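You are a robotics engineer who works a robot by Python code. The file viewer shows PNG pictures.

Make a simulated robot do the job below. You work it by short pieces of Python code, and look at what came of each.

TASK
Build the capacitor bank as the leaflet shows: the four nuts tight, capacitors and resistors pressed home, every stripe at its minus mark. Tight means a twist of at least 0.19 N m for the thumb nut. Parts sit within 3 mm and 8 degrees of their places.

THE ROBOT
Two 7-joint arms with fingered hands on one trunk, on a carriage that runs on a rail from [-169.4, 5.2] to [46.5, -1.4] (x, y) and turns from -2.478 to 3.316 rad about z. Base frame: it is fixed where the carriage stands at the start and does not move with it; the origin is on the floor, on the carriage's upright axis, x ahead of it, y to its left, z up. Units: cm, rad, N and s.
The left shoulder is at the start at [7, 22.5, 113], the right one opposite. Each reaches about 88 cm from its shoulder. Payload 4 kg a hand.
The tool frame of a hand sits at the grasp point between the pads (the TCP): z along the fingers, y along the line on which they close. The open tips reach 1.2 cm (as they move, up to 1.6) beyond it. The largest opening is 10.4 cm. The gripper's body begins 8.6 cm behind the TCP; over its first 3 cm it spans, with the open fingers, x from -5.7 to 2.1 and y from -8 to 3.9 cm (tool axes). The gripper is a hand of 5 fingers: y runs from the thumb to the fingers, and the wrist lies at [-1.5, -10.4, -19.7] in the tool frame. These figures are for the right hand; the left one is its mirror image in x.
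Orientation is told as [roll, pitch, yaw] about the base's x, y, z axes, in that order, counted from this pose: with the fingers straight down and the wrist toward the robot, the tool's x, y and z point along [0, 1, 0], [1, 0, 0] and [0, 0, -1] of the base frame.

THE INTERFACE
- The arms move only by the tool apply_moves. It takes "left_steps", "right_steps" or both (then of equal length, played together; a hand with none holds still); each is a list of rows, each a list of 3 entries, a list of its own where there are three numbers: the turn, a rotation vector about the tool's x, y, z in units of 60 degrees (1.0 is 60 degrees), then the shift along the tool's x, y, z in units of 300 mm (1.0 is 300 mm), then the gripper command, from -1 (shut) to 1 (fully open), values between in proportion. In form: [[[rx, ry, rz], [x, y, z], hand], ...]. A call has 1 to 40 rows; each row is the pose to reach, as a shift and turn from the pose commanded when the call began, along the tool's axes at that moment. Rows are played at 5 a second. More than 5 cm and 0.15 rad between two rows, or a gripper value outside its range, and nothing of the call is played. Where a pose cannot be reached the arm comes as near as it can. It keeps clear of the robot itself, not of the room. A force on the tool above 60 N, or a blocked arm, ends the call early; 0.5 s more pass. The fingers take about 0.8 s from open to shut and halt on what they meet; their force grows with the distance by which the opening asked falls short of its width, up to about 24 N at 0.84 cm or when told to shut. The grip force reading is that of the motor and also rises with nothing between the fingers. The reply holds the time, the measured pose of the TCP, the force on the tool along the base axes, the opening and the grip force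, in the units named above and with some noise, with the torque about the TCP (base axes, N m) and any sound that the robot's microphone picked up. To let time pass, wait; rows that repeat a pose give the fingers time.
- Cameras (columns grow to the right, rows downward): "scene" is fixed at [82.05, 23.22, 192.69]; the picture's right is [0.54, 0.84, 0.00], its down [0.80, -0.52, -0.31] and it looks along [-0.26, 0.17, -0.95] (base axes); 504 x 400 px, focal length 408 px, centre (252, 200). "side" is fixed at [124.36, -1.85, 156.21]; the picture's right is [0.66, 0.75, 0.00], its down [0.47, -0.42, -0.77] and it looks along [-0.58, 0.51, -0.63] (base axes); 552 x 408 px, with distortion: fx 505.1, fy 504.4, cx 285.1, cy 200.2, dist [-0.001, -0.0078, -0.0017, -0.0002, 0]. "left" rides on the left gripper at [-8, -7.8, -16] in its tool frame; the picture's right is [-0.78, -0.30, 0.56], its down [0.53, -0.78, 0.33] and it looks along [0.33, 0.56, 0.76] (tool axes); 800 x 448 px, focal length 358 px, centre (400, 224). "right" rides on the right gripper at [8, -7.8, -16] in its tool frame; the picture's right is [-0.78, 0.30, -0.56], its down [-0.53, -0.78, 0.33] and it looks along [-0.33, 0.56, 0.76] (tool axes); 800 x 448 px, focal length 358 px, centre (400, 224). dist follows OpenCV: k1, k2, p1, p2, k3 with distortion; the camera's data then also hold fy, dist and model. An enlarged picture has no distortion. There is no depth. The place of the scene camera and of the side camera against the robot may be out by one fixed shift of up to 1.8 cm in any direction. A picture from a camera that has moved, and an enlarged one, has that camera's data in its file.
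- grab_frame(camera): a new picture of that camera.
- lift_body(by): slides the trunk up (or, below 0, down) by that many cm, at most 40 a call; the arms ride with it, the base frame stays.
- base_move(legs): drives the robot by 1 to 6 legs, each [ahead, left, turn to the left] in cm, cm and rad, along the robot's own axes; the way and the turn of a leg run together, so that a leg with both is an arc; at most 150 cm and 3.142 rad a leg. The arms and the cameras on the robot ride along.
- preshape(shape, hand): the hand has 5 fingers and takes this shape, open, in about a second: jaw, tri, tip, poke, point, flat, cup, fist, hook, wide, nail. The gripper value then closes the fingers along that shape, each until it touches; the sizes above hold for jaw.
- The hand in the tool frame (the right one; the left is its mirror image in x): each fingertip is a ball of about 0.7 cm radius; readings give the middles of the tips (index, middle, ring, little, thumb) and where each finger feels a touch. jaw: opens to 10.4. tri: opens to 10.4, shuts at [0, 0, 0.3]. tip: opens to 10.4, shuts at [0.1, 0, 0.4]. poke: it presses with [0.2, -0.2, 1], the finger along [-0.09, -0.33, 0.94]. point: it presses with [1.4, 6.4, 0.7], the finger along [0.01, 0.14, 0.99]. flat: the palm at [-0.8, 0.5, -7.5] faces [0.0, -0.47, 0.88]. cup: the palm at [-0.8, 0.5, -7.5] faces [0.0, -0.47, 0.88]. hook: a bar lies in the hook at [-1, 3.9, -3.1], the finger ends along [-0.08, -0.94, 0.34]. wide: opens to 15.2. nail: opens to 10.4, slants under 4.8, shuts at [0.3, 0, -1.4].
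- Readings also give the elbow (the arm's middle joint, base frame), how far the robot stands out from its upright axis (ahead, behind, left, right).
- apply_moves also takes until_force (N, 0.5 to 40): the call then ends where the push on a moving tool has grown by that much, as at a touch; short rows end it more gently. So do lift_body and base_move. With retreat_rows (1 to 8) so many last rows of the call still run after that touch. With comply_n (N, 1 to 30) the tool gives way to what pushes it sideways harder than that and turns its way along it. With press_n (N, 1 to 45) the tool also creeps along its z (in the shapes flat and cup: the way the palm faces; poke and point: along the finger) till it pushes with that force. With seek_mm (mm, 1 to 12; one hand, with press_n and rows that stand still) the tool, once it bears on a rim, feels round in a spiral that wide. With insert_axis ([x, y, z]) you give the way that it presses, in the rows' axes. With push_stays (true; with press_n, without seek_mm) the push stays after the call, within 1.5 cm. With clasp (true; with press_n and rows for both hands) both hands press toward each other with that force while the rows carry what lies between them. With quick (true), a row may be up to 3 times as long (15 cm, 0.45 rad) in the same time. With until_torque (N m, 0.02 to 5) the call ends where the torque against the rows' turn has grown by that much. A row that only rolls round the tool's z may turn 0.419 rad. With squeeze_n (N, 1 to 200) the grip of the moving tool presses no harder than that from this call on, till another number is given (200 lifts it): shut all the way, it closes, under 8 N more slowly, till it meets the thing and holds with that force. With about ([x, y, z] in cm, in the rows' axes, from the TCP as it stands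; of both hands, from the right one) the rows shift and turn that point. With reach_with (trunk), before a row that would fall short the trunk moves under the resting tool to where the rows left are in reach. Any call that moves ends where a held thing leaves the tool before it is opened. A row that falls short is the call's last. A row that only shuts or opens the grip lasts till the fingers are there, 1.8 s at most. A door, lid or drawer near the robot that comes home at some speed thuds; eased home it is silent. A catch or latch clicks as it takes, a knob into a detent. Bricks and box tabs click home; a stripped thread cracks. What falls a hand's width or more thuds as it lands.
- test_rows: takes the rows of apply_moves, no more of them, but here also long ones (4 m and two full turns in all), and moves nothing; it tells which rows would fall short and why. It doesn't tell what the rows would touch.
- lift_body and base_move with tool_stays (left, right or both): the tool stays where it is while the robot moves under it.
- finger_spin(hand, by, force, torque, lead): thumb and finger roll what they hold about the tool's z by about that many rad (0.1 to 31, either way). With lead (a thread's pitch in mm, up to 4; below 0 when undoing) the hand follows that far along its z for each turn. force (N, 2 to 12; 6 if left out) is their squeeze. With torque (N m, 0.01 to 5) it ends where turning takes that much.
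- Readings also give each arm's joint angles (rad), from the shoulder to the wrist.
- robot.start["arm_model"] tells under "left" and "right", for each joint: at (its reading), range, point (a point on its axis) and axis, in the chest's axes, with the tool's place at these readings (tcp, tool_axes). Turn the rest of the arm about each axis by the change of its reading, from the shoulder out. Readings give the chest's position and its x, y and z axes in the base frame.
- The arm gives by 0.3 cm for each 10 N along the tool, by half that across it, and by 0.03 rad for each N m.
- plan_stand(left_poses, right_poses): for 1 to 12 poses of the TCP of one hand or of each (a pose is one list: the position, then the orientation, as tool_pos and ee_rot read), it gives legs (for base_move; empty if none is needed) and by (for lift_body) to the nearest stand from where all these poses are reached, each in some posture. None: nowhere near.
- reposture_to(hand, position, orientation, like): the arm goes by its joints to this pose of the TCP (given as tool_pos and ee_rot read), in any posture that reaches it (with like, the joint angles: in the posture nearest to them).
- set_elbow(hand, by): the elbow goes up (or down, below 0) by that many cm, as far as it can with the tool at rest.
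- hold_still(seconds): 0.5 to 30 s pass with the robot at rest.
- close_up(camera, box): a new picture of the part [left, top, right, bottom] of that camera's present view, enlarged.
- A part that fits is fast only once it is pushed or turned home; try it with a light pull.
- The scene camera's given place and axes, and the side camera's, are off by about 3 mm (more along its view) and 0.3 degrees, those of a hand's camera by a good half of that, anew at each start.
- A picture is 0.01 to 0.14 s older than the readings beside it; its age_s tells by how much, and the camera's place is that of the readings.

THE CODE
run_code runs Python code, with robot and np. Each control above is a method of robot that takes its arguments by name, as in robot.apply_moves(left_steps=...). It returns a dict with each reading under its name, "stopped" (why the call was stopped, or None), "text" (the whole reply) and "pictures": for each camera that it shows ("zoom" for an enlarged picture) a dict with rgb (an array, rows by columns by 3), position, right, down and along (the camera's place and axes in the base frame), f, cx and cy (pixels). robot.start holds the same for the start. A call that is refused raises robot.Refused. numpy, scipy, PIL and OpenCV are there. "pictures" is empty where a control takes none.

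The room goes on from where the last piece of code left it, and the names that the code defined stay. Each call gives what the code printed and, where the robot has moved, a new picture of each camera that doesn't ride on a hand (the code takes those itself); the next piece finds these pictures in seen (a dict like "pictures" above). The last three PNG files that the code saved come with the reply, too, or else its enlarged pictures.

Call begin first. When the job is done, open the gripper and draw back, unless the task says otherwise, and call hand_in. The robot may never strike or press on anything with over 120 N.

Request:
begin()

```text
The code runs in /workdir/runs/start0.
time: 0.0
left_tool_pos: [40.57, 49.16, 108.42]
left_ee_rot: [0.0, 0.0, 0.0]
left_contact_force: [0.7, -0.1, -0.4]
left_torque: [-0.01, -0.02, -0.01]
left_gripper_width: 10.35
left_finger_force: 0.1
left_shape: jaw
left_fingertips: [[-0.65, 5.78, 0.32], [1.05, 5.94, 0.39], [2.75, 6.05, 0.0], [4.35, 5.72, -1.86], [-0.03, -5.92, 0.27]]
left_joint angles: [0.047, 1.283, 0.735, 1.981, 1.396, -1.768, 0.215]
left_elbow: [8.87, 55.53, 104.42]
right_tool_pos: [60.07, 5.96, 108.94]
right_ee_rot: [0.002, 0.001, 0.001]
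right_contact_force: [-0.1, -1.2, 0.2]
right_torque: [0.02, 0.0, 0.02]
right_gripper_width: 10.35
right_finger_force: 0.0
right_shape: jaw
right_fingertips: [[0.64, 5.75, 0.28], [-1.08, 5.91, 0.44], [-2.85, 5.93, 0.0], [-4.34, 5.7, -1.92], [-0.09, -5.96, 0.17]]
right_joint angles: [1.777, 0.131, -1.37, 1.408, -2.023, 1.627, -1.922]
right_elbow: [40.37, -24.86, 120.44]
trunk travel left (down, up): [-62.5, 31.5]
robot x, y, heading: [0.19, -0.0, -0.001]
stands out: [68.8, 191.8, 62.0, 31.8]
chest position: [0.07, -0.07, 112.89]
chest axes: [[1.0, 0.0, 0.0], [0.0, 1.0, 0.0], [0.0, 0.0, 1.0]]
at 0 s; pictures: scene, side
```

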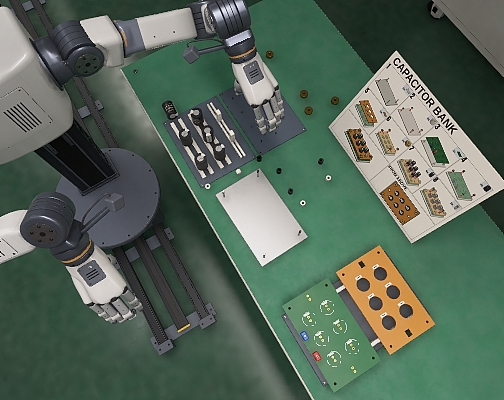

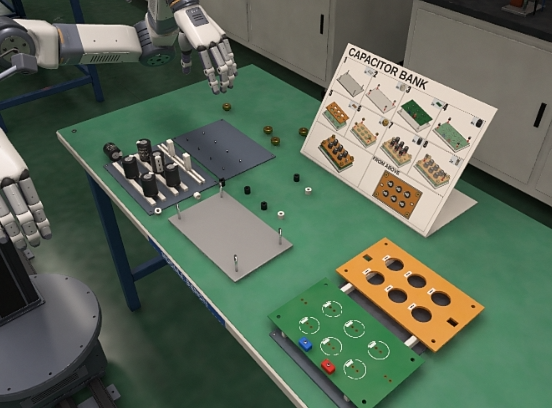

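```python
from PIL import Image
import json
print({k:(v if k not in('pictures','text','arm_model') else '...') for k,v in robot.start.items()})
print(robot.start['arm_model'])
def save(p,name):
    Image.fromarray(np.asarray(p['rgb']).astype(np.uint8)).save(name)
r=robot.close_up(camera='side',box=[295,35,505,240]); 
print(r['text']); print({k:(v if k!='rgb' else v.shape) for k,v in r['pictures']['zoom'].items()})
save(r['pictures']['zoom'],'a.png')
r=robot.close_up(camera='scene',box=[325,45,504,245]); save(r['pictures']['zoom'],'b.png')
r=robot.close_up(camera='scene',box=[150,40,350,270]); save(r['pictures']['zoom'],'c.png')
```

```text
{'stopped': None, 'text': '...', 'time': 0.0, 'left_tool_pos': [40.57, 49.16, 108.42], 'left_ee_rot': [0.0, 0.0, 0.0], 'left_contact_force': [0.7, -0.1, -0.4], 'left_torque': [-0.01, -0.02, -0.01], 'left_gripper_width': 10.35, 'left_finger_force': 0.1, 'left_shape': 'jaw', 'left_fingertips': [[-0.65, 5.78, 0.32], [1.05, 5.94, 0.39], [2.75, 6.05, 0.0], [4.35, 5.72, -1.86], [-0.03, -5.92, 0.27]], 'left_joint angles': [0.047, 1.283, 0.735, 1.981, 1.396, -1.768, 0.215], 'left_elbow': [8.87, 55.53, 104.42], 'right_tool_pos': [60.07, 5.96, 108.94], 'right_ee_rot': [0.002, 0.001, 0.001], 'right_contact_force': [-0.1, -1.2, 0.2], 'right_torque': [0.02, 0.0, 0.02], 'right_gripper_width': 10.35, 'right_finger_force': 0.0, 'right_shape': 'jaw', 'right_fingertips': [[0.64, 5.75, 0.28], [-1.08, 5.91, 0.44], [-2.85, 5.93, 0.0], [-4.34, 5.7, -1.92], [-0.09, -5.96, 0.17]], 'right_joint angles': [1.777, 0.131, -1.37, 1.408, -2.023, 1.627, -1.922], 'right_elbow': [40.37, -24.86, 120.44], 'trunk travel left (down, up)': [-62.5, 31.5], 'robot x, y, heading': [0.19, -0.0, -0.001], 'stands out': [68.8, 191.8, 62.0, 31.8], 'chest position': [0.07, -0.07, 112.89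], 'chest axes': [[1.0, 0.0, 0.0], [0.0, 1.0, 0.0], [0.0, 0.0, 1.0]], 'pictures': '...', 'arm_model': '...'}
{'left': {'at': [0.04695, 1.28299, 0.73443, 1.98182, 1.39644, -1.76872, 0.2145], 'range': [[-1.15192, 2.96706], [-0.40143, 2.56563], [-2.56563, 2.56563], [0.03491, 2.51327], [-2.86234, 2.86234], [-2.00713, 2.00713], [-3.00197, 3.00197]], 'point': [[7.0, 15.5, 0.0], [7.0, 22.5, 0.0], [7.13, 32.28, -2.89], [8.87, 55.48, -8.29], [16.09, 55.25, -0.75], [30.16, 50.71, 15.21], [33.47, 50.71, 10.82]], 'axis': [[0.0, -1.0, 0.0], [0.9989, 0.0, 0.047], [-0.0133, -0.9589, 0.2835], [0.7028, -0.2107, -0.6795], [-0.6467, 0.2087, -0.7336], [-0.17, -0.9771, -0.1281], [-0.6018, 0.0, 0.7986]], 'slides': [False, False, False, False, False, False, False], 'tcp': [40.6, 49.21, -4.51], 'tool_axes': [[0.0001, 1.0, 0.0], [1.0, -0.0001, 0.0], [0.0, 0.0, -1.0]]}, 'right': {'at': [1.77744, 0.1316, -1.37008, 1.409, -2.02266, 1.627, -1.92178], 'range': [[-1.15192, 2.96706], [-0.40143, 2.56563], [-2.56563, 2.56563], [0.03491, 2.51327], [-2.86234, 2.86234], [-2.00713, 2.00713], [-3.00197, 3.00197]], 'point': [[7.0, -15.5, 0.0], [7.0, -22.5, 0.0], [16.89, -23.84, 2.08], [40.16, -25.02, 7.36], [44.5, -15.99, 10.26], [49.73, 4.41, 15.74], [53.04, 4.41, 11.34]], 'axis': [[0.0, -1.0, 0.0], [0.2052, 0.0, -0.9787], [0.9703, -0.1312, 0.2034], [-0.2267, -0.1977, 0.9537], [0.2402, 0.9376, 0.2514], [-0.7502, 0.3437, -0.5649], [0.6016, 0.0003, -0.7988]], 'slides': [False, False, False, False, False, False, False], 'tcp': [60.17, 5.92, -3.99], 'tool_axes': [[-0.0002, 1.0, 0.0002], [1.0, 0.0002, -0.0003], [-0.0003, 0.0002, -1.0]]}}
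2.00 times; it has an f, cx and cy of its own
{'position': array([124.36,  -1.85, 156.21]), 'right': array([0.6622, 0.7493, 0.    ]), 'down': array([ 0.475 , -0.4198, -0.7734]), 'along': array([-0.5795,  0.5121, -0.6339]), 'f': 1010.9, 'cx': 45.7, 'cy': 330.5, 'age_s': 0.091, 'rgb': (411, 552, 3)}
at 0 s; pictures: a.png, b.png, c.png
```

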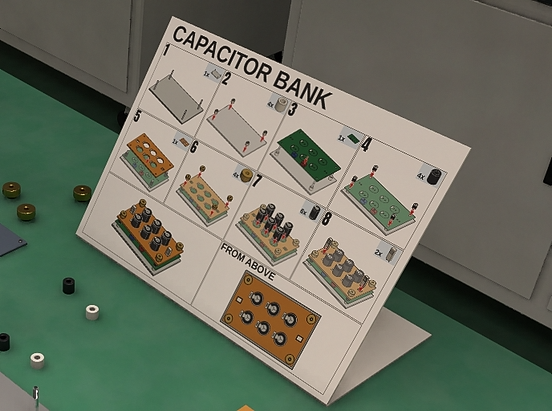

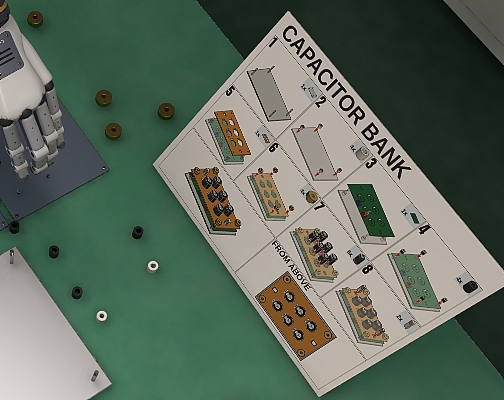

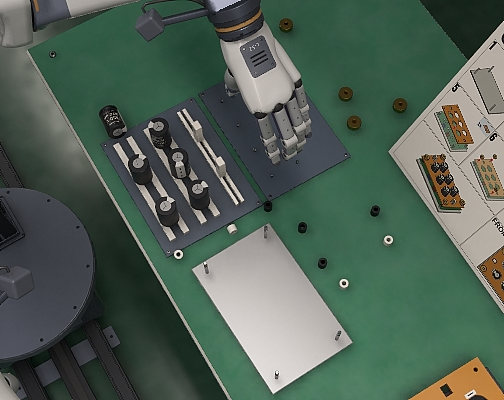

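```python
def zoom(cam,box,name=None,scale=1):
    r=robot.close_up(camera=cam,box=[int(round(b)) for b in box]); p=r['pictures']['zoom']
    if name:
        im=Image.fromarray(np.asarray(p['rgb']).astype(np.uint8))
        if scale!=1: im=im.resize((int(im.width*scale),int(im.height*scale)),Image.LANCZOS)
        im.save(name)
    return p
zoom('side',[325,55,417,123],'a.png',2)
zoom('side',[395,80,487,148],'b.png',2)
zoom('side',[315,95,407,180],'c.png',2)
```

```text
at 0 s; pictures: a.png, b.png, c.png
```

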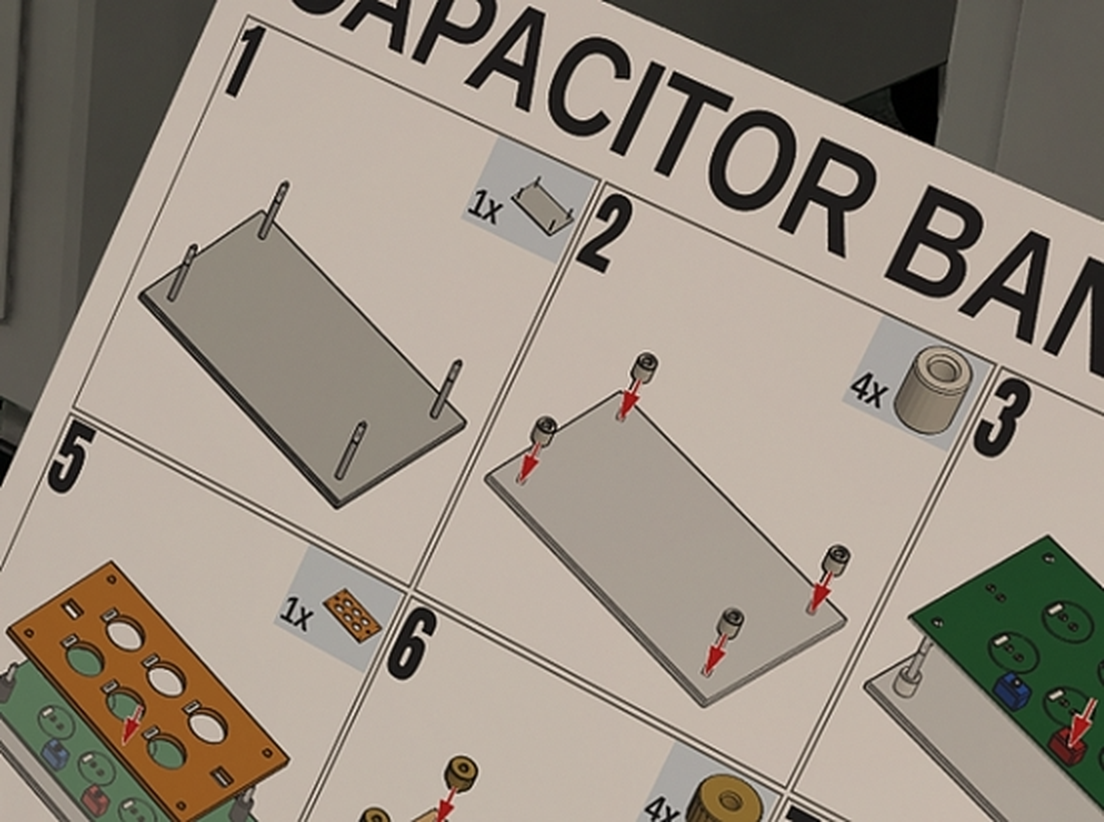

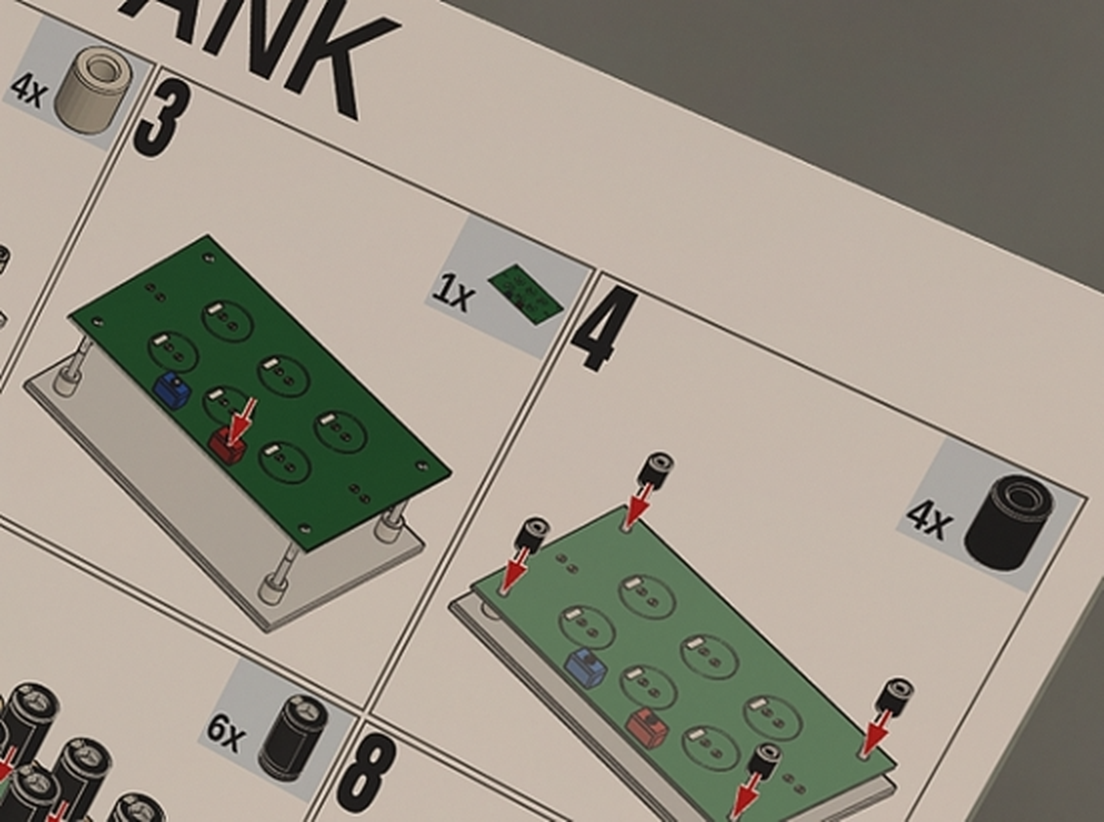

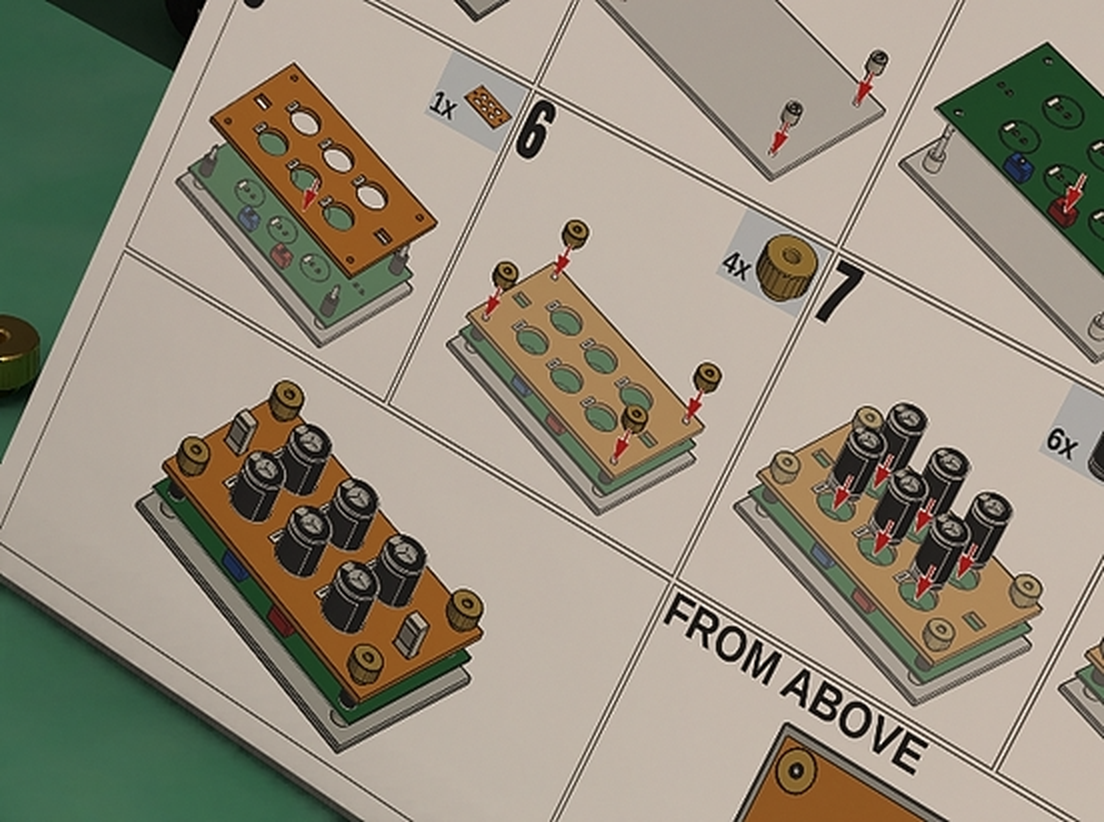

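```python
zoom('side',[372,125,464,193],'a.png',2)
zoom('side',[355,158,447,226],'b.png',2)
zoom('scene',[275,235,445,400],'c.png',2)
```

```text
at 0 s; pictures: a.png, b.png, c.png
```

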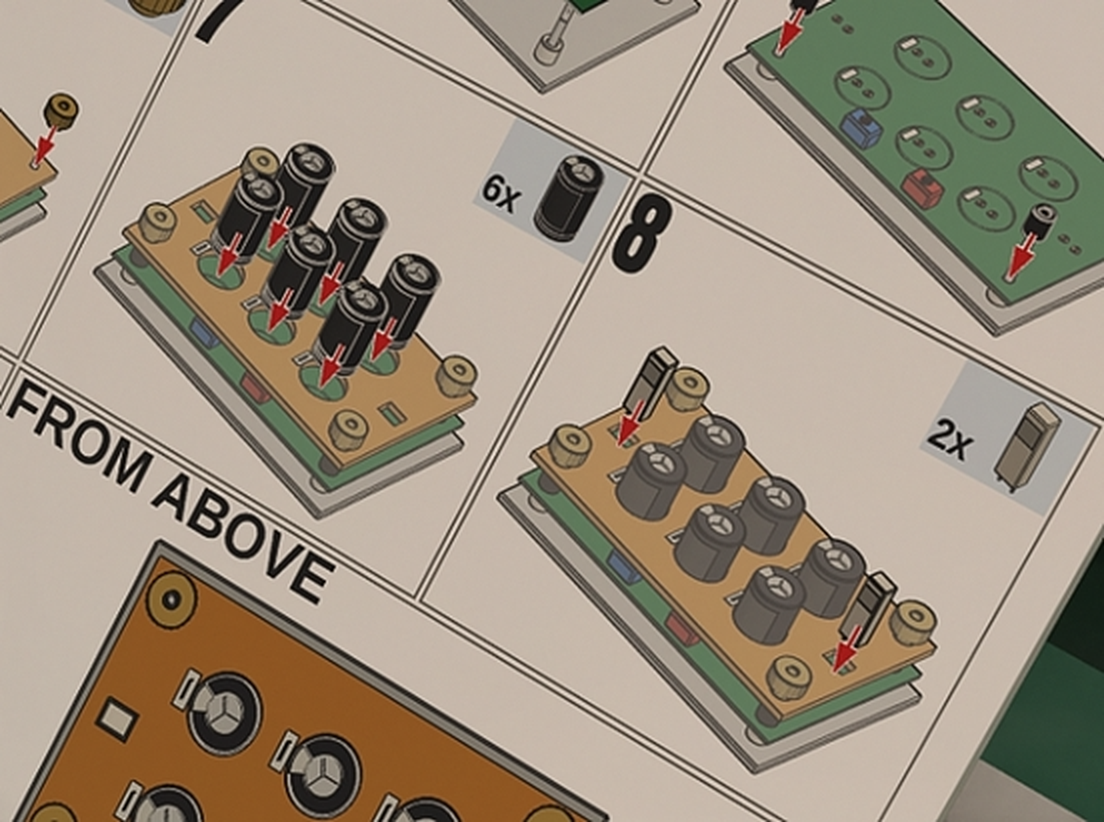

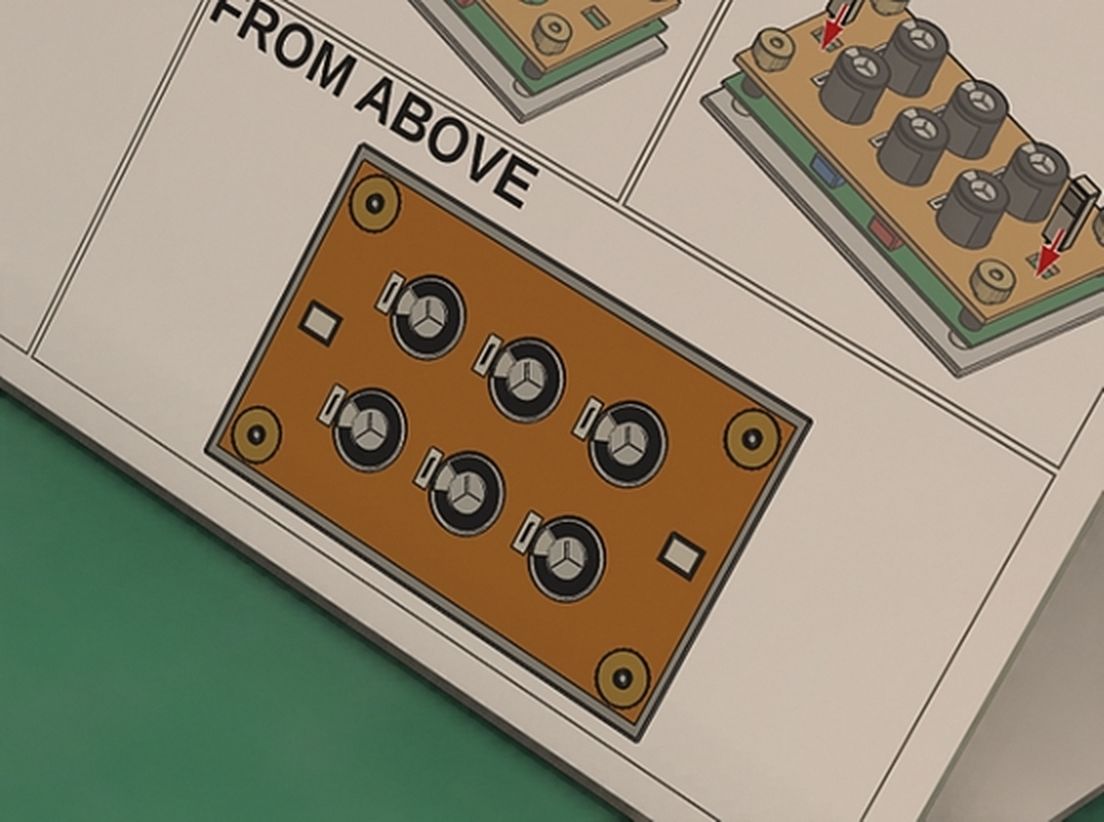

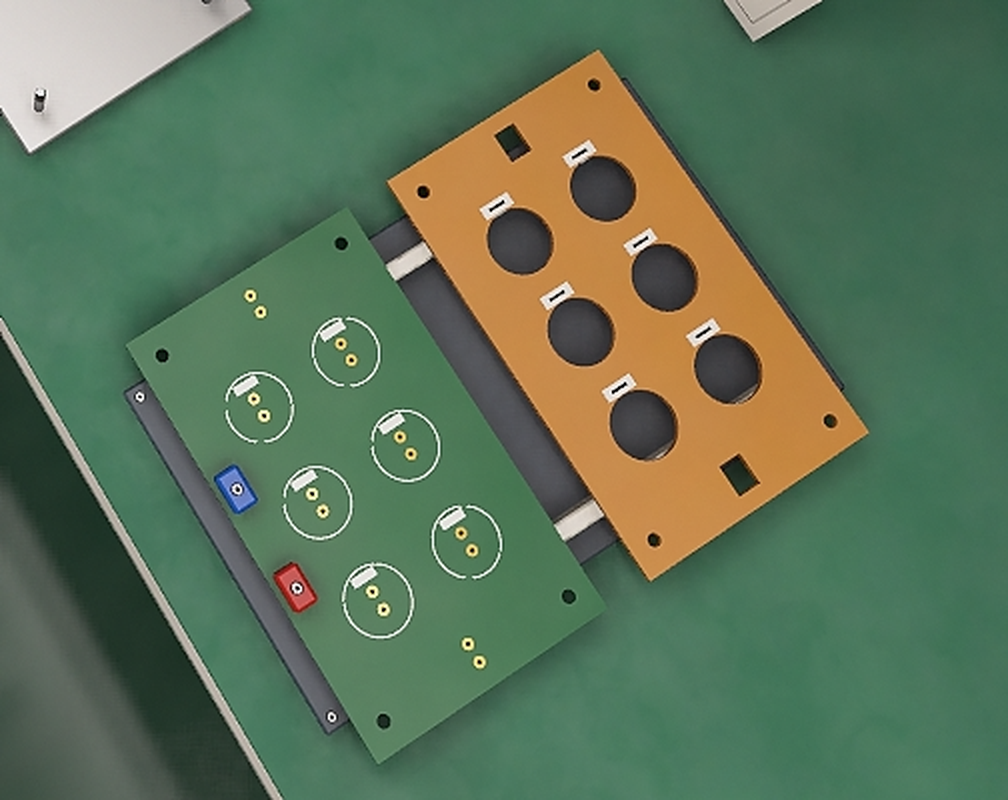

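```python
zoom('side',[95,120,215,220],'a.png',2)
zoom('scene',[155,90,255,195],'b.png',2)
zoom('side',[150,160,320,290],'c.png',2)
```

```text
at 0 s; pictures: a.png, b.png, c.png
```

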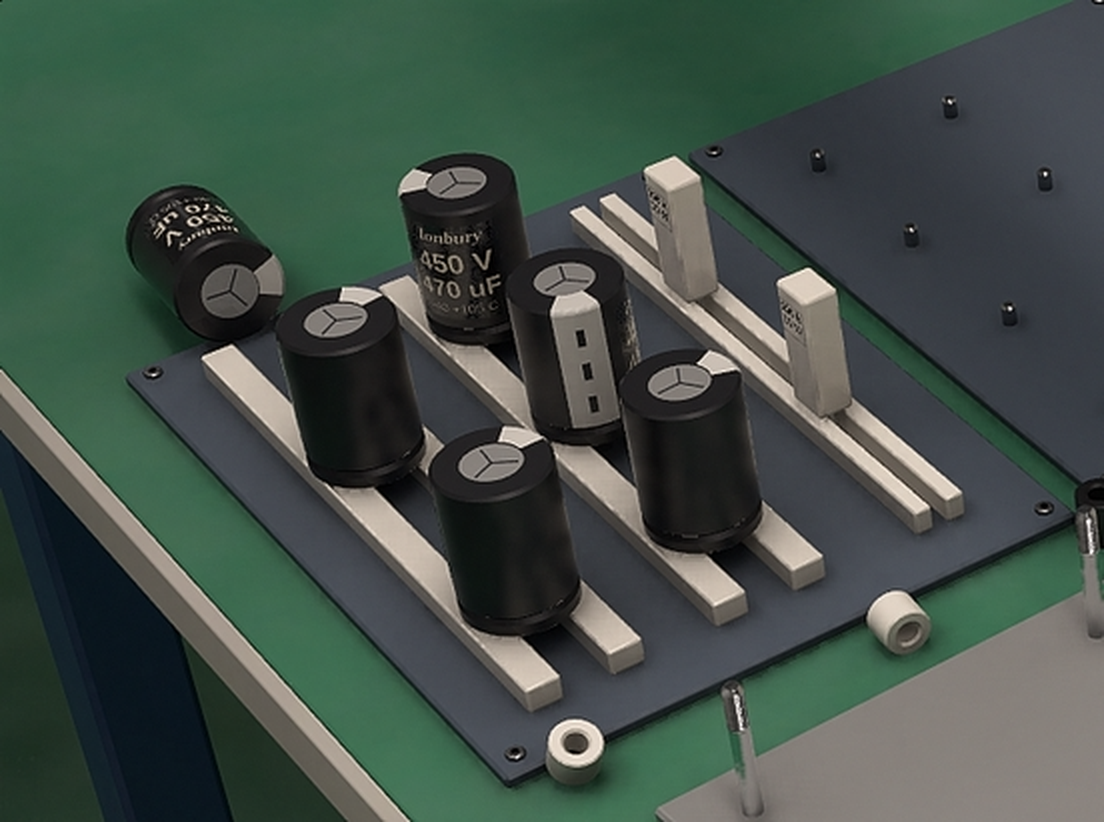

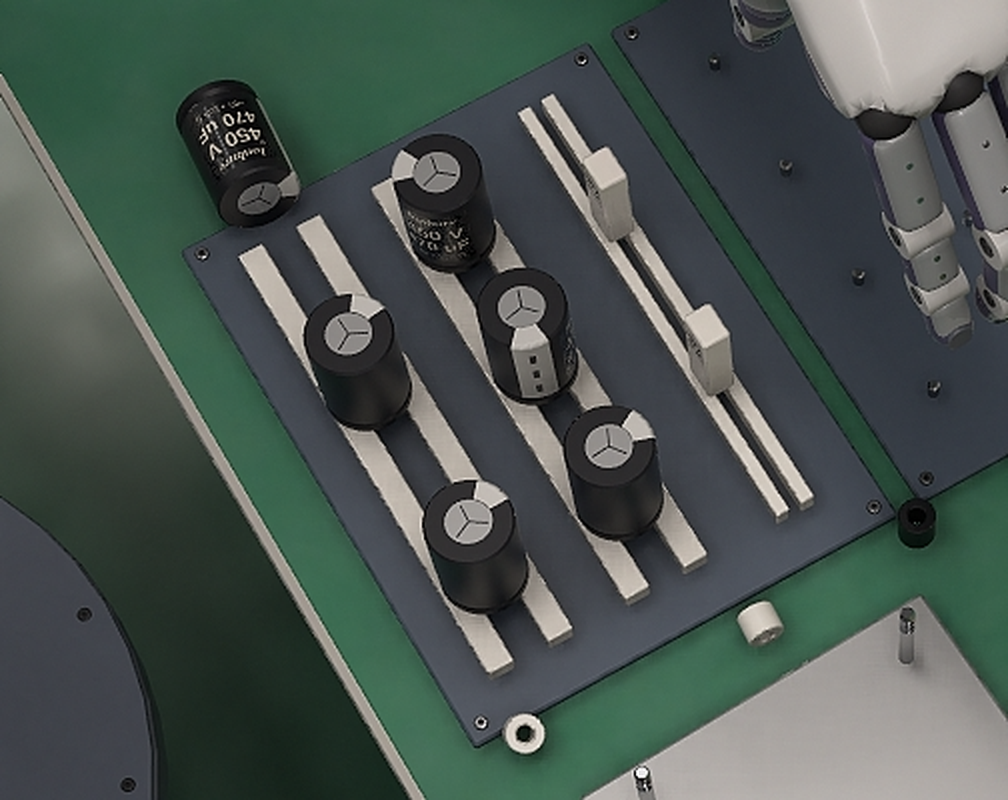

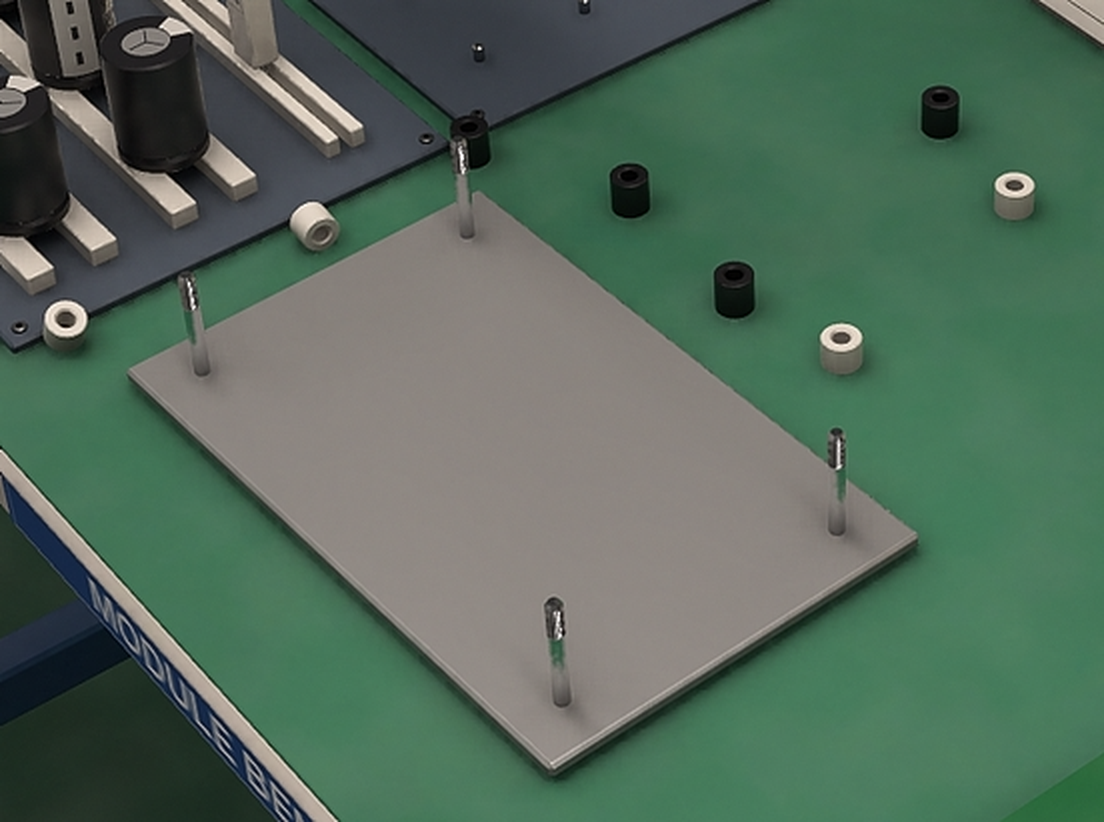

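```python
from scipy.spatial.transform import Rotation as Rot
import cv2
def ray(p,u,v):
    d=np.array(p['along'])+np.array(p['right'])*(u-p['cx'])/p['f']+np.array(p['down'])*(v-p['cy'])/p['f']
    return np.array(p['position'],float),d/np.linalg.norm(d)
def onz(p,u,v,z):
    o,d=ray(p,u,v); return o+d*(z-o[2])/d[2]
def proj(p,X):
    X=np.asarray(X,float); d=X-np.array(p['position']); zz=d@np.array(p['along'])
    return np.stack([p['cx']+p['f']*(d@np.array(p['right']))/zz,p['cy']+p['f']*(d@np.array(p['down']))/zz],-1)
def tri(rays):
    A=np.zeros((3,3));b=np.zeros(3)
    for o,d in rays:
        M=np.eye(3)-np.outer(d,d);A+=M;b+=M@o
    X=np.linalg.solve(A,b)
    return X,[float(np.linalg.norm(np.cross(X-o,d))) for o,d in rays]
np.set_printoptions(precision=3,suppress=True,linewidth=150)
ps=zoom('side',[150,160,320,290],'a.png',2)
pc=zoom('scene',[195,140,345,275],'b.png',2)
pc2=zoom('scene',[240,35,350,135],'c.png',2)
for k in ['scene','side']:
    print({kk:vv for kk,vv in robot.start['pictures'][k].items() if kk!='rgb'})
```

```text
{'position': array([ 82.05,  23.22, 192.69]), 'right': array([0.543, 0.84 , 0.   ]), 'down': array([ 0.797, -0.516, -0.314]), 'along': array([-0.264,  0.171, -0.949]), 'f': 407.5, 'cx': 252.0, 'cy': 200.0, 'age_s': 0.105}
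{'position': array([124.36,  -1.85, 156.21]), 'right': array([0.662, 0.749, 0.   ]), 'down': array([ 0.475, -0.42 , -0.773]), 'along': array([-0.58 ,  0.512, -0.634]), 'f': 505.1, 'cx': 285.1, 'cy': 200.2, 'fy': 504.4, 'dist': array([-0.001, -0.008, -0.002, -0.   ,  0.   ]), 'model': 'radial', 'age_s': 0.091}
at 0 s; pictures: a.png, b.png, c.png
```

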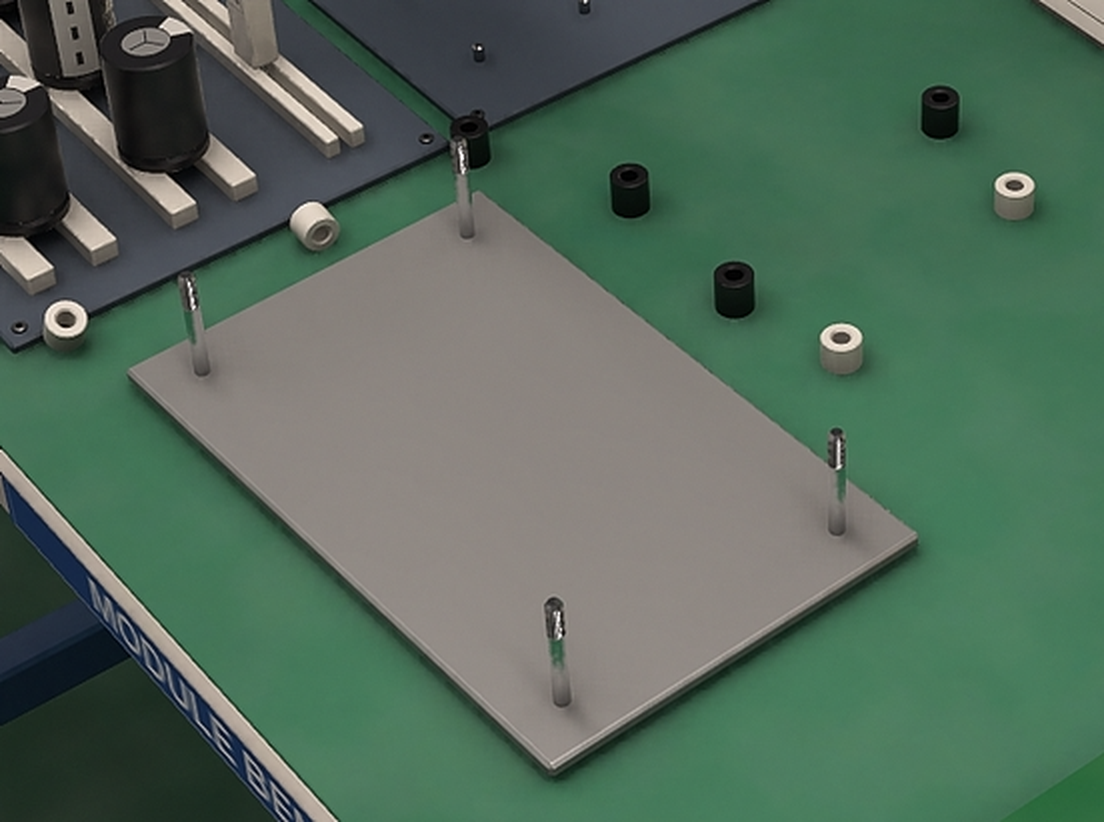

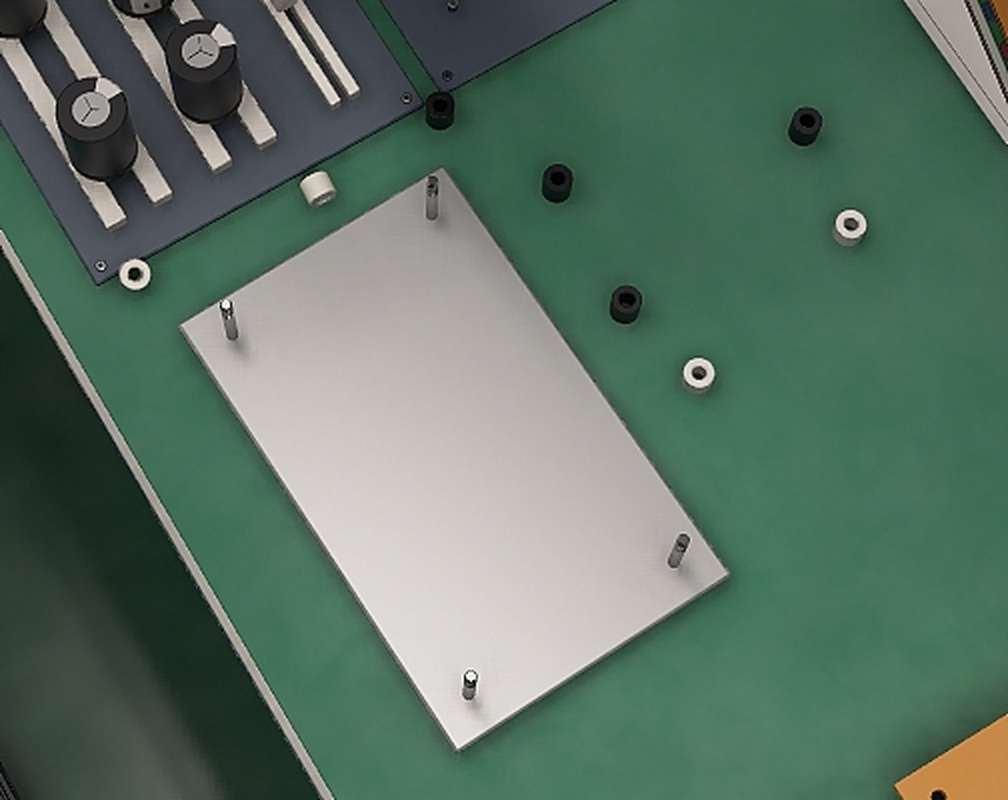

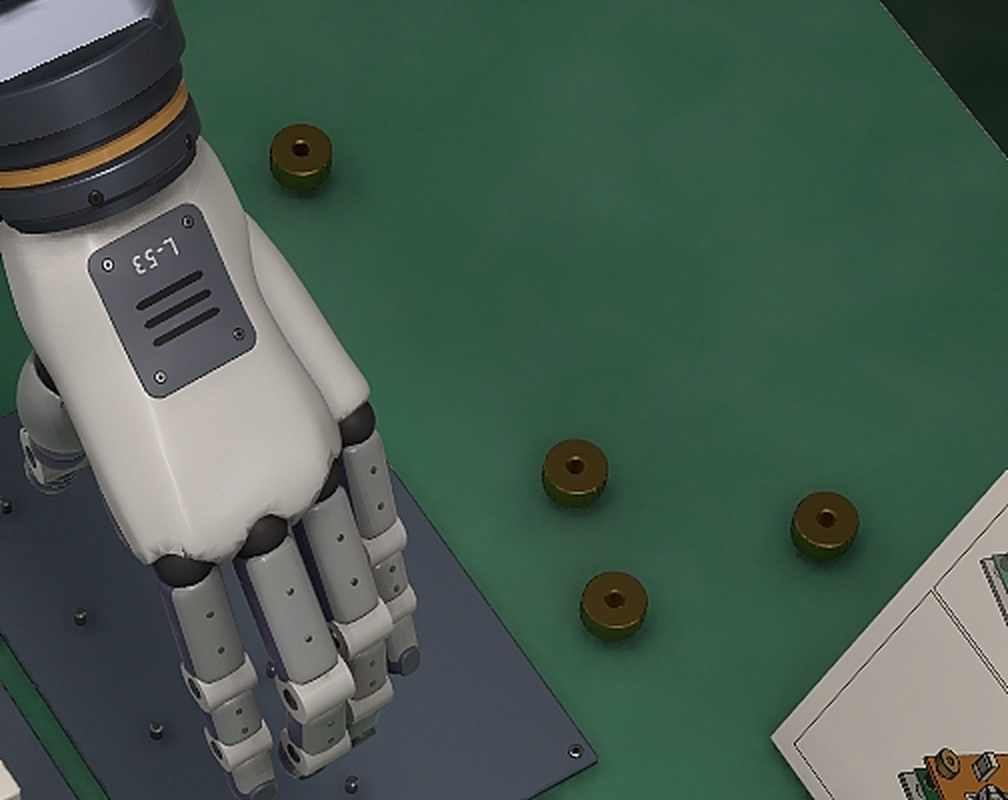

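```python
def T2(a,b): 
    X,e=tri([ray(ps,a[0]/2,a[1]/2),ray(pc,b[0]/2,b[1]/2)]); return X,np.round(e,2)
pts={'c1':((128,372),(179,326)),'c2':((479,191),(443,167)),'c3':((918,536),(729,573)),'c4':((553,766),(458,750)),
's1b':((202,372),(232,336)),'s2b':((467,234),(432,215)),'s3b':((837,530),(675,565)),'s4b':((562,701),(469,696)),
's1t':((187,274),(226,304)),'s2t':((459,141),(432,179)),'s3t':((837,431),(683,538)),'s4t':((554,601),(471,676)),
'w1':((841,337),(699,373)),'w2':((1015,184),(851,223)),'w3':((66,318),(135,274)),'w4':((315,226),(317,188)),
'b1':((734,272),(626,297)),'b2':((630,175),(558,176)),'b3':((940,96),(807,119)),'b4':((470,125),(440,103))}
for k,(a,b) in pts.items(): print(k,*T2(a,b))
```

```text
c1 [43.954 34.777 81.576] [0.37 0.37]
c2 [43.977 50.088 81.765] [0.39 0.39]
c3 [68.509 50.173 81.542] [0.34 0.34]
c4 [68.563 34.888 81.576] [0.32 0.32]
s1b [45.841 36.658 81.726] [0.36 0.36]
s2b [45.833 48.207 81.811] [0.4 0.4]
s3b [66.839 48.12  81.938] [0.39 0.39]
s4b [66.77  36.643 81.798] [0.34 0.34]
s1t [45.791 36.733 86.141] [0.33 0.33]
s2t [45.677 48.306 86.   ] [0.35 0.35]
s3t [66.62  48.246 86.157] [0.32 0.32]
s4t [66.679 36.699 86.151] [0.31 0.31]
w1 [59.761 54.456 82.211] [0.38 0.38]
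w2 [57.475 65.158 82.228] [0.39 0.39]
w3 [40.754 34.293 82.308] [0.36 0.36]
w4 [41.516 44.286 81.662] [0.35 0.35]
b1 [54.76  53.642 82.54 ] [0.35 0.35]
b2 [47.701 54.426 82.47 ] [0.37 0.37]
b3 [51.906 66.438 82.631] [0.41 0.41]
b4 [41.306 51.664 82.584] [0.37 0.37]
at 0 s; pictures: none, as the robot has not moved
```

```python
S=robot.start['pictures']['side']; C=robot.start['pictures']['scene']
def T0(a,b):
    X,e=tri([ray(S,*a),ray(C,*b)]); return X,np.round(e,2)
for k,(a,b) in {'lfTL':((348,43),(396,50)),'lfTR':((498,109),(504,184)),'lfBL':((301,153),(329,126)),'lfBR':((427,237),(411,243)),
 'o1':((336,270),(335,273)),'o2':((386,237),(379,245)),'o3':((484,306),(436,325)),'o4':((435,351),(390,355)),
 'g1':((269,315),(281,306)),'g2':((323,277),(327,278)),'g3':((425,361),(381,361)),
 'n1':((227,105),(269,54)),'n2':((268,128),(304,94)),'n3':((276,139),(308,110)),'n4':((303,130),(334,100)),
 'tableC':((56,131),(121,67)),'cap1':((150,175),(202,159)),'capL':((113,153),(171,115))}.items(): print(k,*T0(a,b))
r=robot.grab_frame(camera='left'); print(r['text']); save(r['pictures']['left'],'a.png')
print({kk:vv for kk,vv in r['pictures']['left'].items() if kk!='rgb'})
r=robot.grab_frame(camera='right'); save(r['pictures']['right'],'b.png')
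```

```text
lfTL [ 44.471  89.991 107.448] [0.45 0.45]
lfTR [ 85.815  88.277 106.891] [0.04 0.04]
lfBL [43.395 75.947 80.634] [0.45 0.45]
lfBR [85.571 73.331 81.415] [0.19 0.19]
o1 [80.808 50.03  83.893] [0.2 0.2]
o2 [81.188 64.574 83.808] [0.22 0.22]
o3 [104.976  63.235  84.752] [0.52 0.52]
o4 [104.47   49.231  84.152] [0.36 0.36]
g1 [80.161 33.404 83.559] [0.01 0.01]
g2 [80.531 47.219 83.816] [0.52 0.52]
g3 [104.428  46.559  83.927] [0.31 0.31]
n1 [12.92  74.067 83.117] [0.33 0.33]
n2 [31.131 74.811 83.226] [0.44 0.44]
n3 [36.368 72.935 82.89 ] [0.22 0.22]
n4 [37.802 81.647 82.856] [0.31 0.31]
tableC [-11.01   31.762  80.305] [0.7 0.7]
cap1 [35.013 36.586 87.91 ] [0.32 0.32]
capL [15.822 36.464 84.267] [0.47 0.47]
taken
{'position': array([ 32.95,  41.22, 124.5 ]), 'right': array([-0.295, -0.776, -0.557]), 'down': array([-0.778,  0.534, -0.332]), 'along': array([ 0.555,  0.336, -0.761]), 'f': 357.8, 'cx': 400.0, 'cy': 224.0, 'age_s': 0.113}
at 0 s; pictures: a.png, b.png
```

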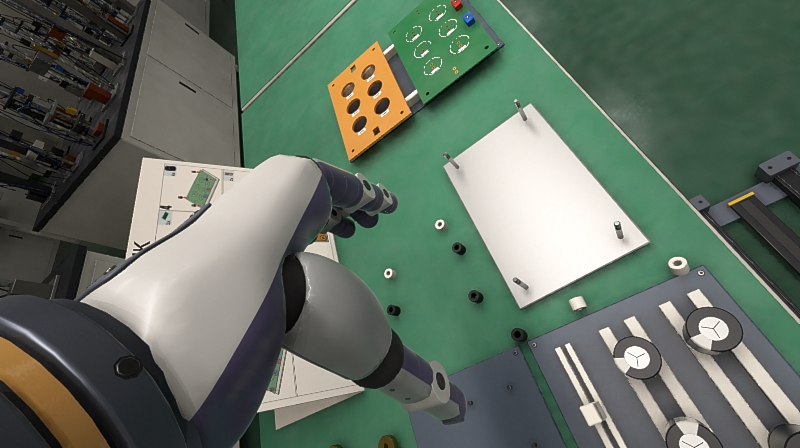

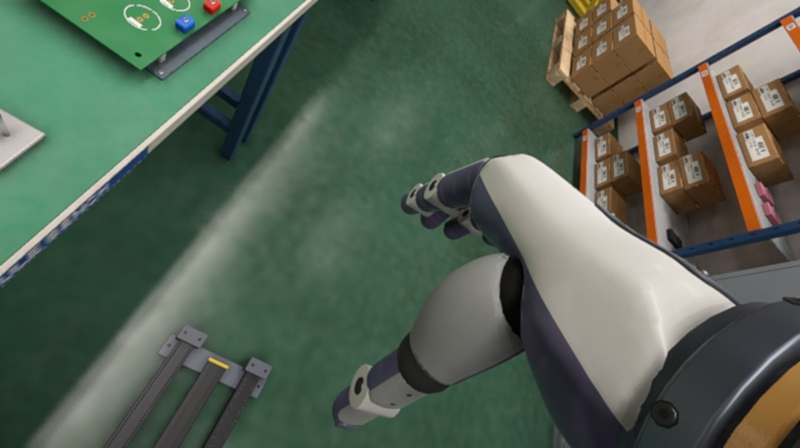

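```python
R0=np.array([[0,1,0],[1,0,0],[0,0,-1]],float).T
def rpy2R(e): return Rot.from_euler('xyz',e).as_matrix()@R0
def R2rpy(R): return Rot.from_matrix(R@R0.T).as_euler('xyz')
ST={}
def upd(r):
    for k,v in r.items():
        if k not in('pictures',): ST[k]=v
    return r
upd(robot.start)
r=upd(robot.base_move(legs=[[44,-1.3,0]])); print(r['text'])
r=upd(robot.base_move(legs=[[0,0,1.55]])); print(r['text'])
```

```text
time: 3.1
left_tool_pos: [84.94, 47.63, 108.5]
left_ee_rot: [0.001, 0.002, -0.006]
left_contact_force: [0.4, 0.4, -0.2]
left_torque: [-0.02, -0.01, -0.03]
left_gripper_width: 10.35
left_finger_force: 0.0
left_shape: jaw
left_fingertips: [[-0.65, 5.78, 0.32], [1.05, 5.94, 0.39], [2.75, 6.05, 0.0], [4.35, 5.72, -1.86], [-0.03, -5.92, 0.27]]
left_joint angles: [0.047, 1.283, 0.735, 1.983, 1.396, -1.768, 0.215]
left_elbow: [53.39, 53.88, 104.62]
right_tool_pos: [104.25, 4.23, 108.97]
right_ee_rot: [-0.001, 0.002, -0.008]
right_contact_force: [0.2, -0.1, -0.6]
right_torque: [0.03, -0.01, 0.01]
right_gripper_width: 10.35
right_finger_force: 0.0
right_shape: jaw
right_fingertips: [[0.64, 5.75, 0.28], [-1.08, 5.91, 0.44], [-2.85, 5.93, 0.0], [-4.34, 5.7, -1.92], [-0.09, -5.96, 0.17]]
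right_joint angles: [1.777, 0.131, -1.37, 1.408, -2.023, 1.627, -1.922]
right_elbow: [83.86, -26.7, 120.4]
trunk travel left (down, up): [-62.5, 31.5]
robot x, y, heading: [43.87, -1.28, -0.004]
stands out: [67.9, 235.7, 62.0, 31.8]
chest position: [44.08, -1.42, 113.05]
chest axes: [[1.0, -0.0064, -0.001], [0.0064, 1.0, 0.0001], [0.001, -0.0002, 1.0]]
time: 7.4
left_tool_pos: [-5.06, 39.34, 108.53]
left_ee_rot: [-0.002, 0.0, 1.568]
left_contact_force: [-0.3, 1.0, 0.8]
left_torque: [-0.01, 0.01, 0.01]
left_gripper_width: 10.37
left_finger_force: 0.0
left_shape: jaw
left_fingertips: [[-0.65, 5.78, 0.32], [1.05, 5.94, 0.39], [2.75, 6.05, 0.0], [4.35, 5.72, -1.86], [-0.03, -5.92, 0.27]]
left_joint angles: [0.047, 1.283, 0.735, 1.983, 1.396, -1.768, 0.215]
left_elbow: [-11.45, 7.81, 104.65]
right_tool_pos: [38.26, 58.86, 108.96]
right_ee_rot: [-0.001, 0.001, 1.567]
right_contact_force: [0.9, -0.3, 0.0]
right_torque: [0.03, -0.01, 0.01]
right_gripper_width: 10.35
right_finger_force: 0.0
right_shape: jaw
right_fingertips: [[0.64, 5.75, 0.28], [-1.08, 5.91, 0.44], [-2.85, 5.93, 0.0], [-4.34, 5.7, -1.92], [-0.09, -5.96, 0.17]]
right_joint angles: [1.777, 0.131, -1.37, 1.408, -2.023, 1.627, -1.922]
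right_elbow: [69.11, 38.77, 120.04]
trunk travel left (down, up): [-62.5, 31.5]
robot x, y, heading: [43.71, -1.27, 1.571]
stands out: [67.8, 22.8, 235.8, 31.8]
chest position: [43.95, -1.34, 112.95]
chest axes: [[0.0031, 1.0, -0.0001], [-1.0, 0.0031, 0.0002], [0.0002, 0.0001, 1.0]]
at 7 s; pictures: scene, side
```

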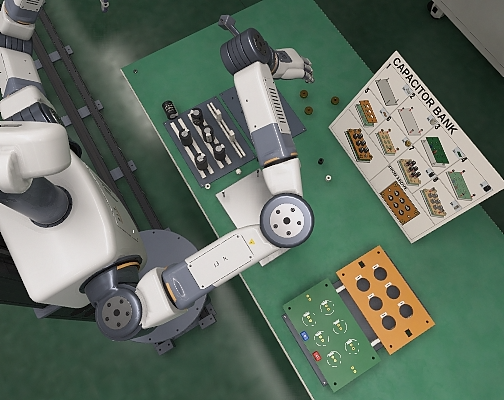

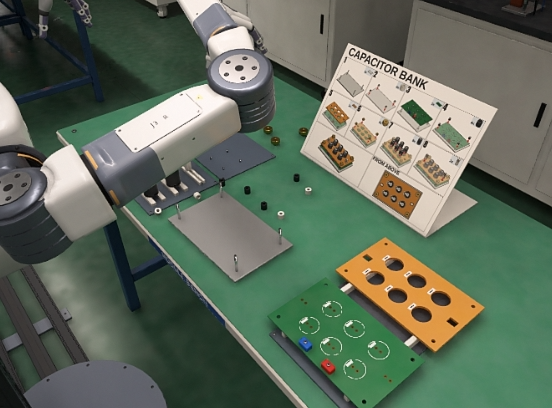

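```python
AM=robot.start['arm_model']
def rotm(ax,a):
    K=np.array([[0,-ax[2],ax[1]],[ax[2],0,-ax[0]],[-ax[1],ax[0],0]]); return np.eye(3)+np.sin(a)*K+(1-np.cos(a))*K@K
def fkc(h,q):
    m=AM[h]; R=np.eye(3); t=np.zeros(3); P=[];A=[]
    for i in range(7):
        ax=np.array(m['axis'][i]); ax=ax/np.linalg.norm(ax); p=np.array(m['point'][i])
        P.append(R@p+t);A.append(R@ax)
        Ri=rotm(ax,q[i]-m['at'][i]); ti=p-Ri@p
        t=R@ti+t; R=R@Ri
    return R@np.array(m['tcp'])+t, R@np.array(m['tool_axes']).T, np.array(P),np.array(A)
def chest(dz=0):
    return np.array(ST['chest position'])+[0,0,dz],np.array(ST['chest axes']).T
def fk(h,q,ch=None):
    c,Rc=ch or chest(); p,R,P,A=fkc(h,q); return c+Rc@p,Rc@R,c+P@Rc.T,A@Rc.T
def ik(h,p,R,q0,ch=None,it=80,center=0.0):
    q=np.array(q0,float); rg=np.array(AM[h]['range']); mid=rg.mean(1); half=(rg[:,1]-rg[:,0])/2
    for k in range(it):
        pp,RR,P,A=fk(h,q,ch)
        e=np.r_[(p-pp)/30,Rot.from_matrix(R@RR.T).as_rotvec()]
        J=np.vstack([np.cross(A,pp-P).T/30,A.T])
        Ji=J.T@np.linalg.inv(J@J.T+1e-3*np.eye(6))
        dq=Ji@e
        if center and k<it-15: dq+=(np.eye(7)-Ji@J)@(-center*((q-mid)/half)**5)
        n=np.abs(dq).max()
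        if n>0.3: dq*=0.3/n
        q=np.clip(q+dq,rg[:,0],rg[:,1])
        if not center and np.abs(e).max()<1e-4: break
    pp,RR,P,A=fk(h,q,ch)
    err=np.linalg.norm(pp-p)+30*np.linalg.norm(Rot.from_matrix(R@RR.T).as_rotvec())
    return q,err,np.minimum(q-rg[:,0],rg[:,1]-q).min(),P
for h in['left','right']:
    p,R,P,A=fk(h,ST[h+'_joint angles']); print(p,R2rpy(R),P[3],ST[h+'_tool_pos'])
def down(yaw): return rpy2R([0,0,yaw])
import time; t=time.time()
for h,pts_ in [('left',[(46,37),(67,37),(67,48),(30,40),(20,72),(57,65)]),('right',[(46,37),(67,37),(57,65),(92,42)])]:
  for dz in [0,12]:
    for xy in pts_:
        out=[]
        for yaw in np.radians([0,30,60,90,120,150,180]):
            q0=[0.6,0.7,0,1.8,0,0,0]
            q,e,m,P=ik(h,np.array([*xy,83.]),down(yaw),q0,chest(dz),it=50,center=0.5)
            out.append('%5.2f'%m if e<0.3 else '  -- ')
        print(h,dz,xy,' '.join(out))
print(time.time()-t)
```

```text
[ -5.116  39.421 108.477] [ 0.001 -0.002  1.568] [-11.504   7.701 104.671] [-5.06, 39.34, 108.53]
[ 38.204  58.863 108.937] [0.    0.001 1.568] [ 69.076  38.748 120.287] [38.26, 58.86, 108.96]
left 0 (46, 37)  0.44  0.28  0.22  0.16  0.00   --    -- 
left 0 (67, 37)  0.37  0.34  0.23  0.01   --    --    -- 
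left 0 (67, 48)  0.30  0.33  0.25  0.10   --    --    -- 
left 0 (30, 40)  0.09  0.26  0.12  0.09  0.14  0.03   -- 
left 0 (20, 72)   --   0.57  0.94  0.75  0.54  0.36  0.09
left 0 (57, 65)   --   0.36  0.36  0.25  0.03   --    -- 
left 12 (46, 37)  0.63  0.48  0.43  0.42  0.20  0.02   -- 
left 12 (67, 37)  0.35  0.34  0.24  0.07   --    --    -- 
left 12 (67, 48)  0.24  0.29  0.22  0.07   --    --    -- 
left 12 (30, 40)   --   0.46  0.34  0.31  0.38  0.21  0.04
left 12 (20, 72)   --    --   0.74  0.68  0.53  0.33   -- 
left 12 (57, 65)   --   0.22  0.27  0.15   --    --    -- 
right 0 (46, 37)   --    --   0.04  0.16  0.15  0.23  0.40
right 0 (67, 37)   --   0.10  0.00   --   0.06  0.23  0.32
right 0 (57, 65)  0.06  0.15  0.31  0.57  0.87  0.90  0.64
right 0 (92, 42)  0.22  0.30  0.39  0.51  0.70  0.82  0.31
right 12 (46, 37)   --   0.07  0.26  0.40  0.36  0.43  0.59
right 12 (67, 37)  0.13  0.31  0.23  0.21  0.29   --    -- 
right 12 (57, 65)   --   0.33  0.52  0.65  0.81  0.83  0.48
right 12 (92, 42)  0.36  0.53  0.58  0.69  0.02   --    -- 
8.129021883010864
at 7 s; pictures: none, as the robot has not moved
```

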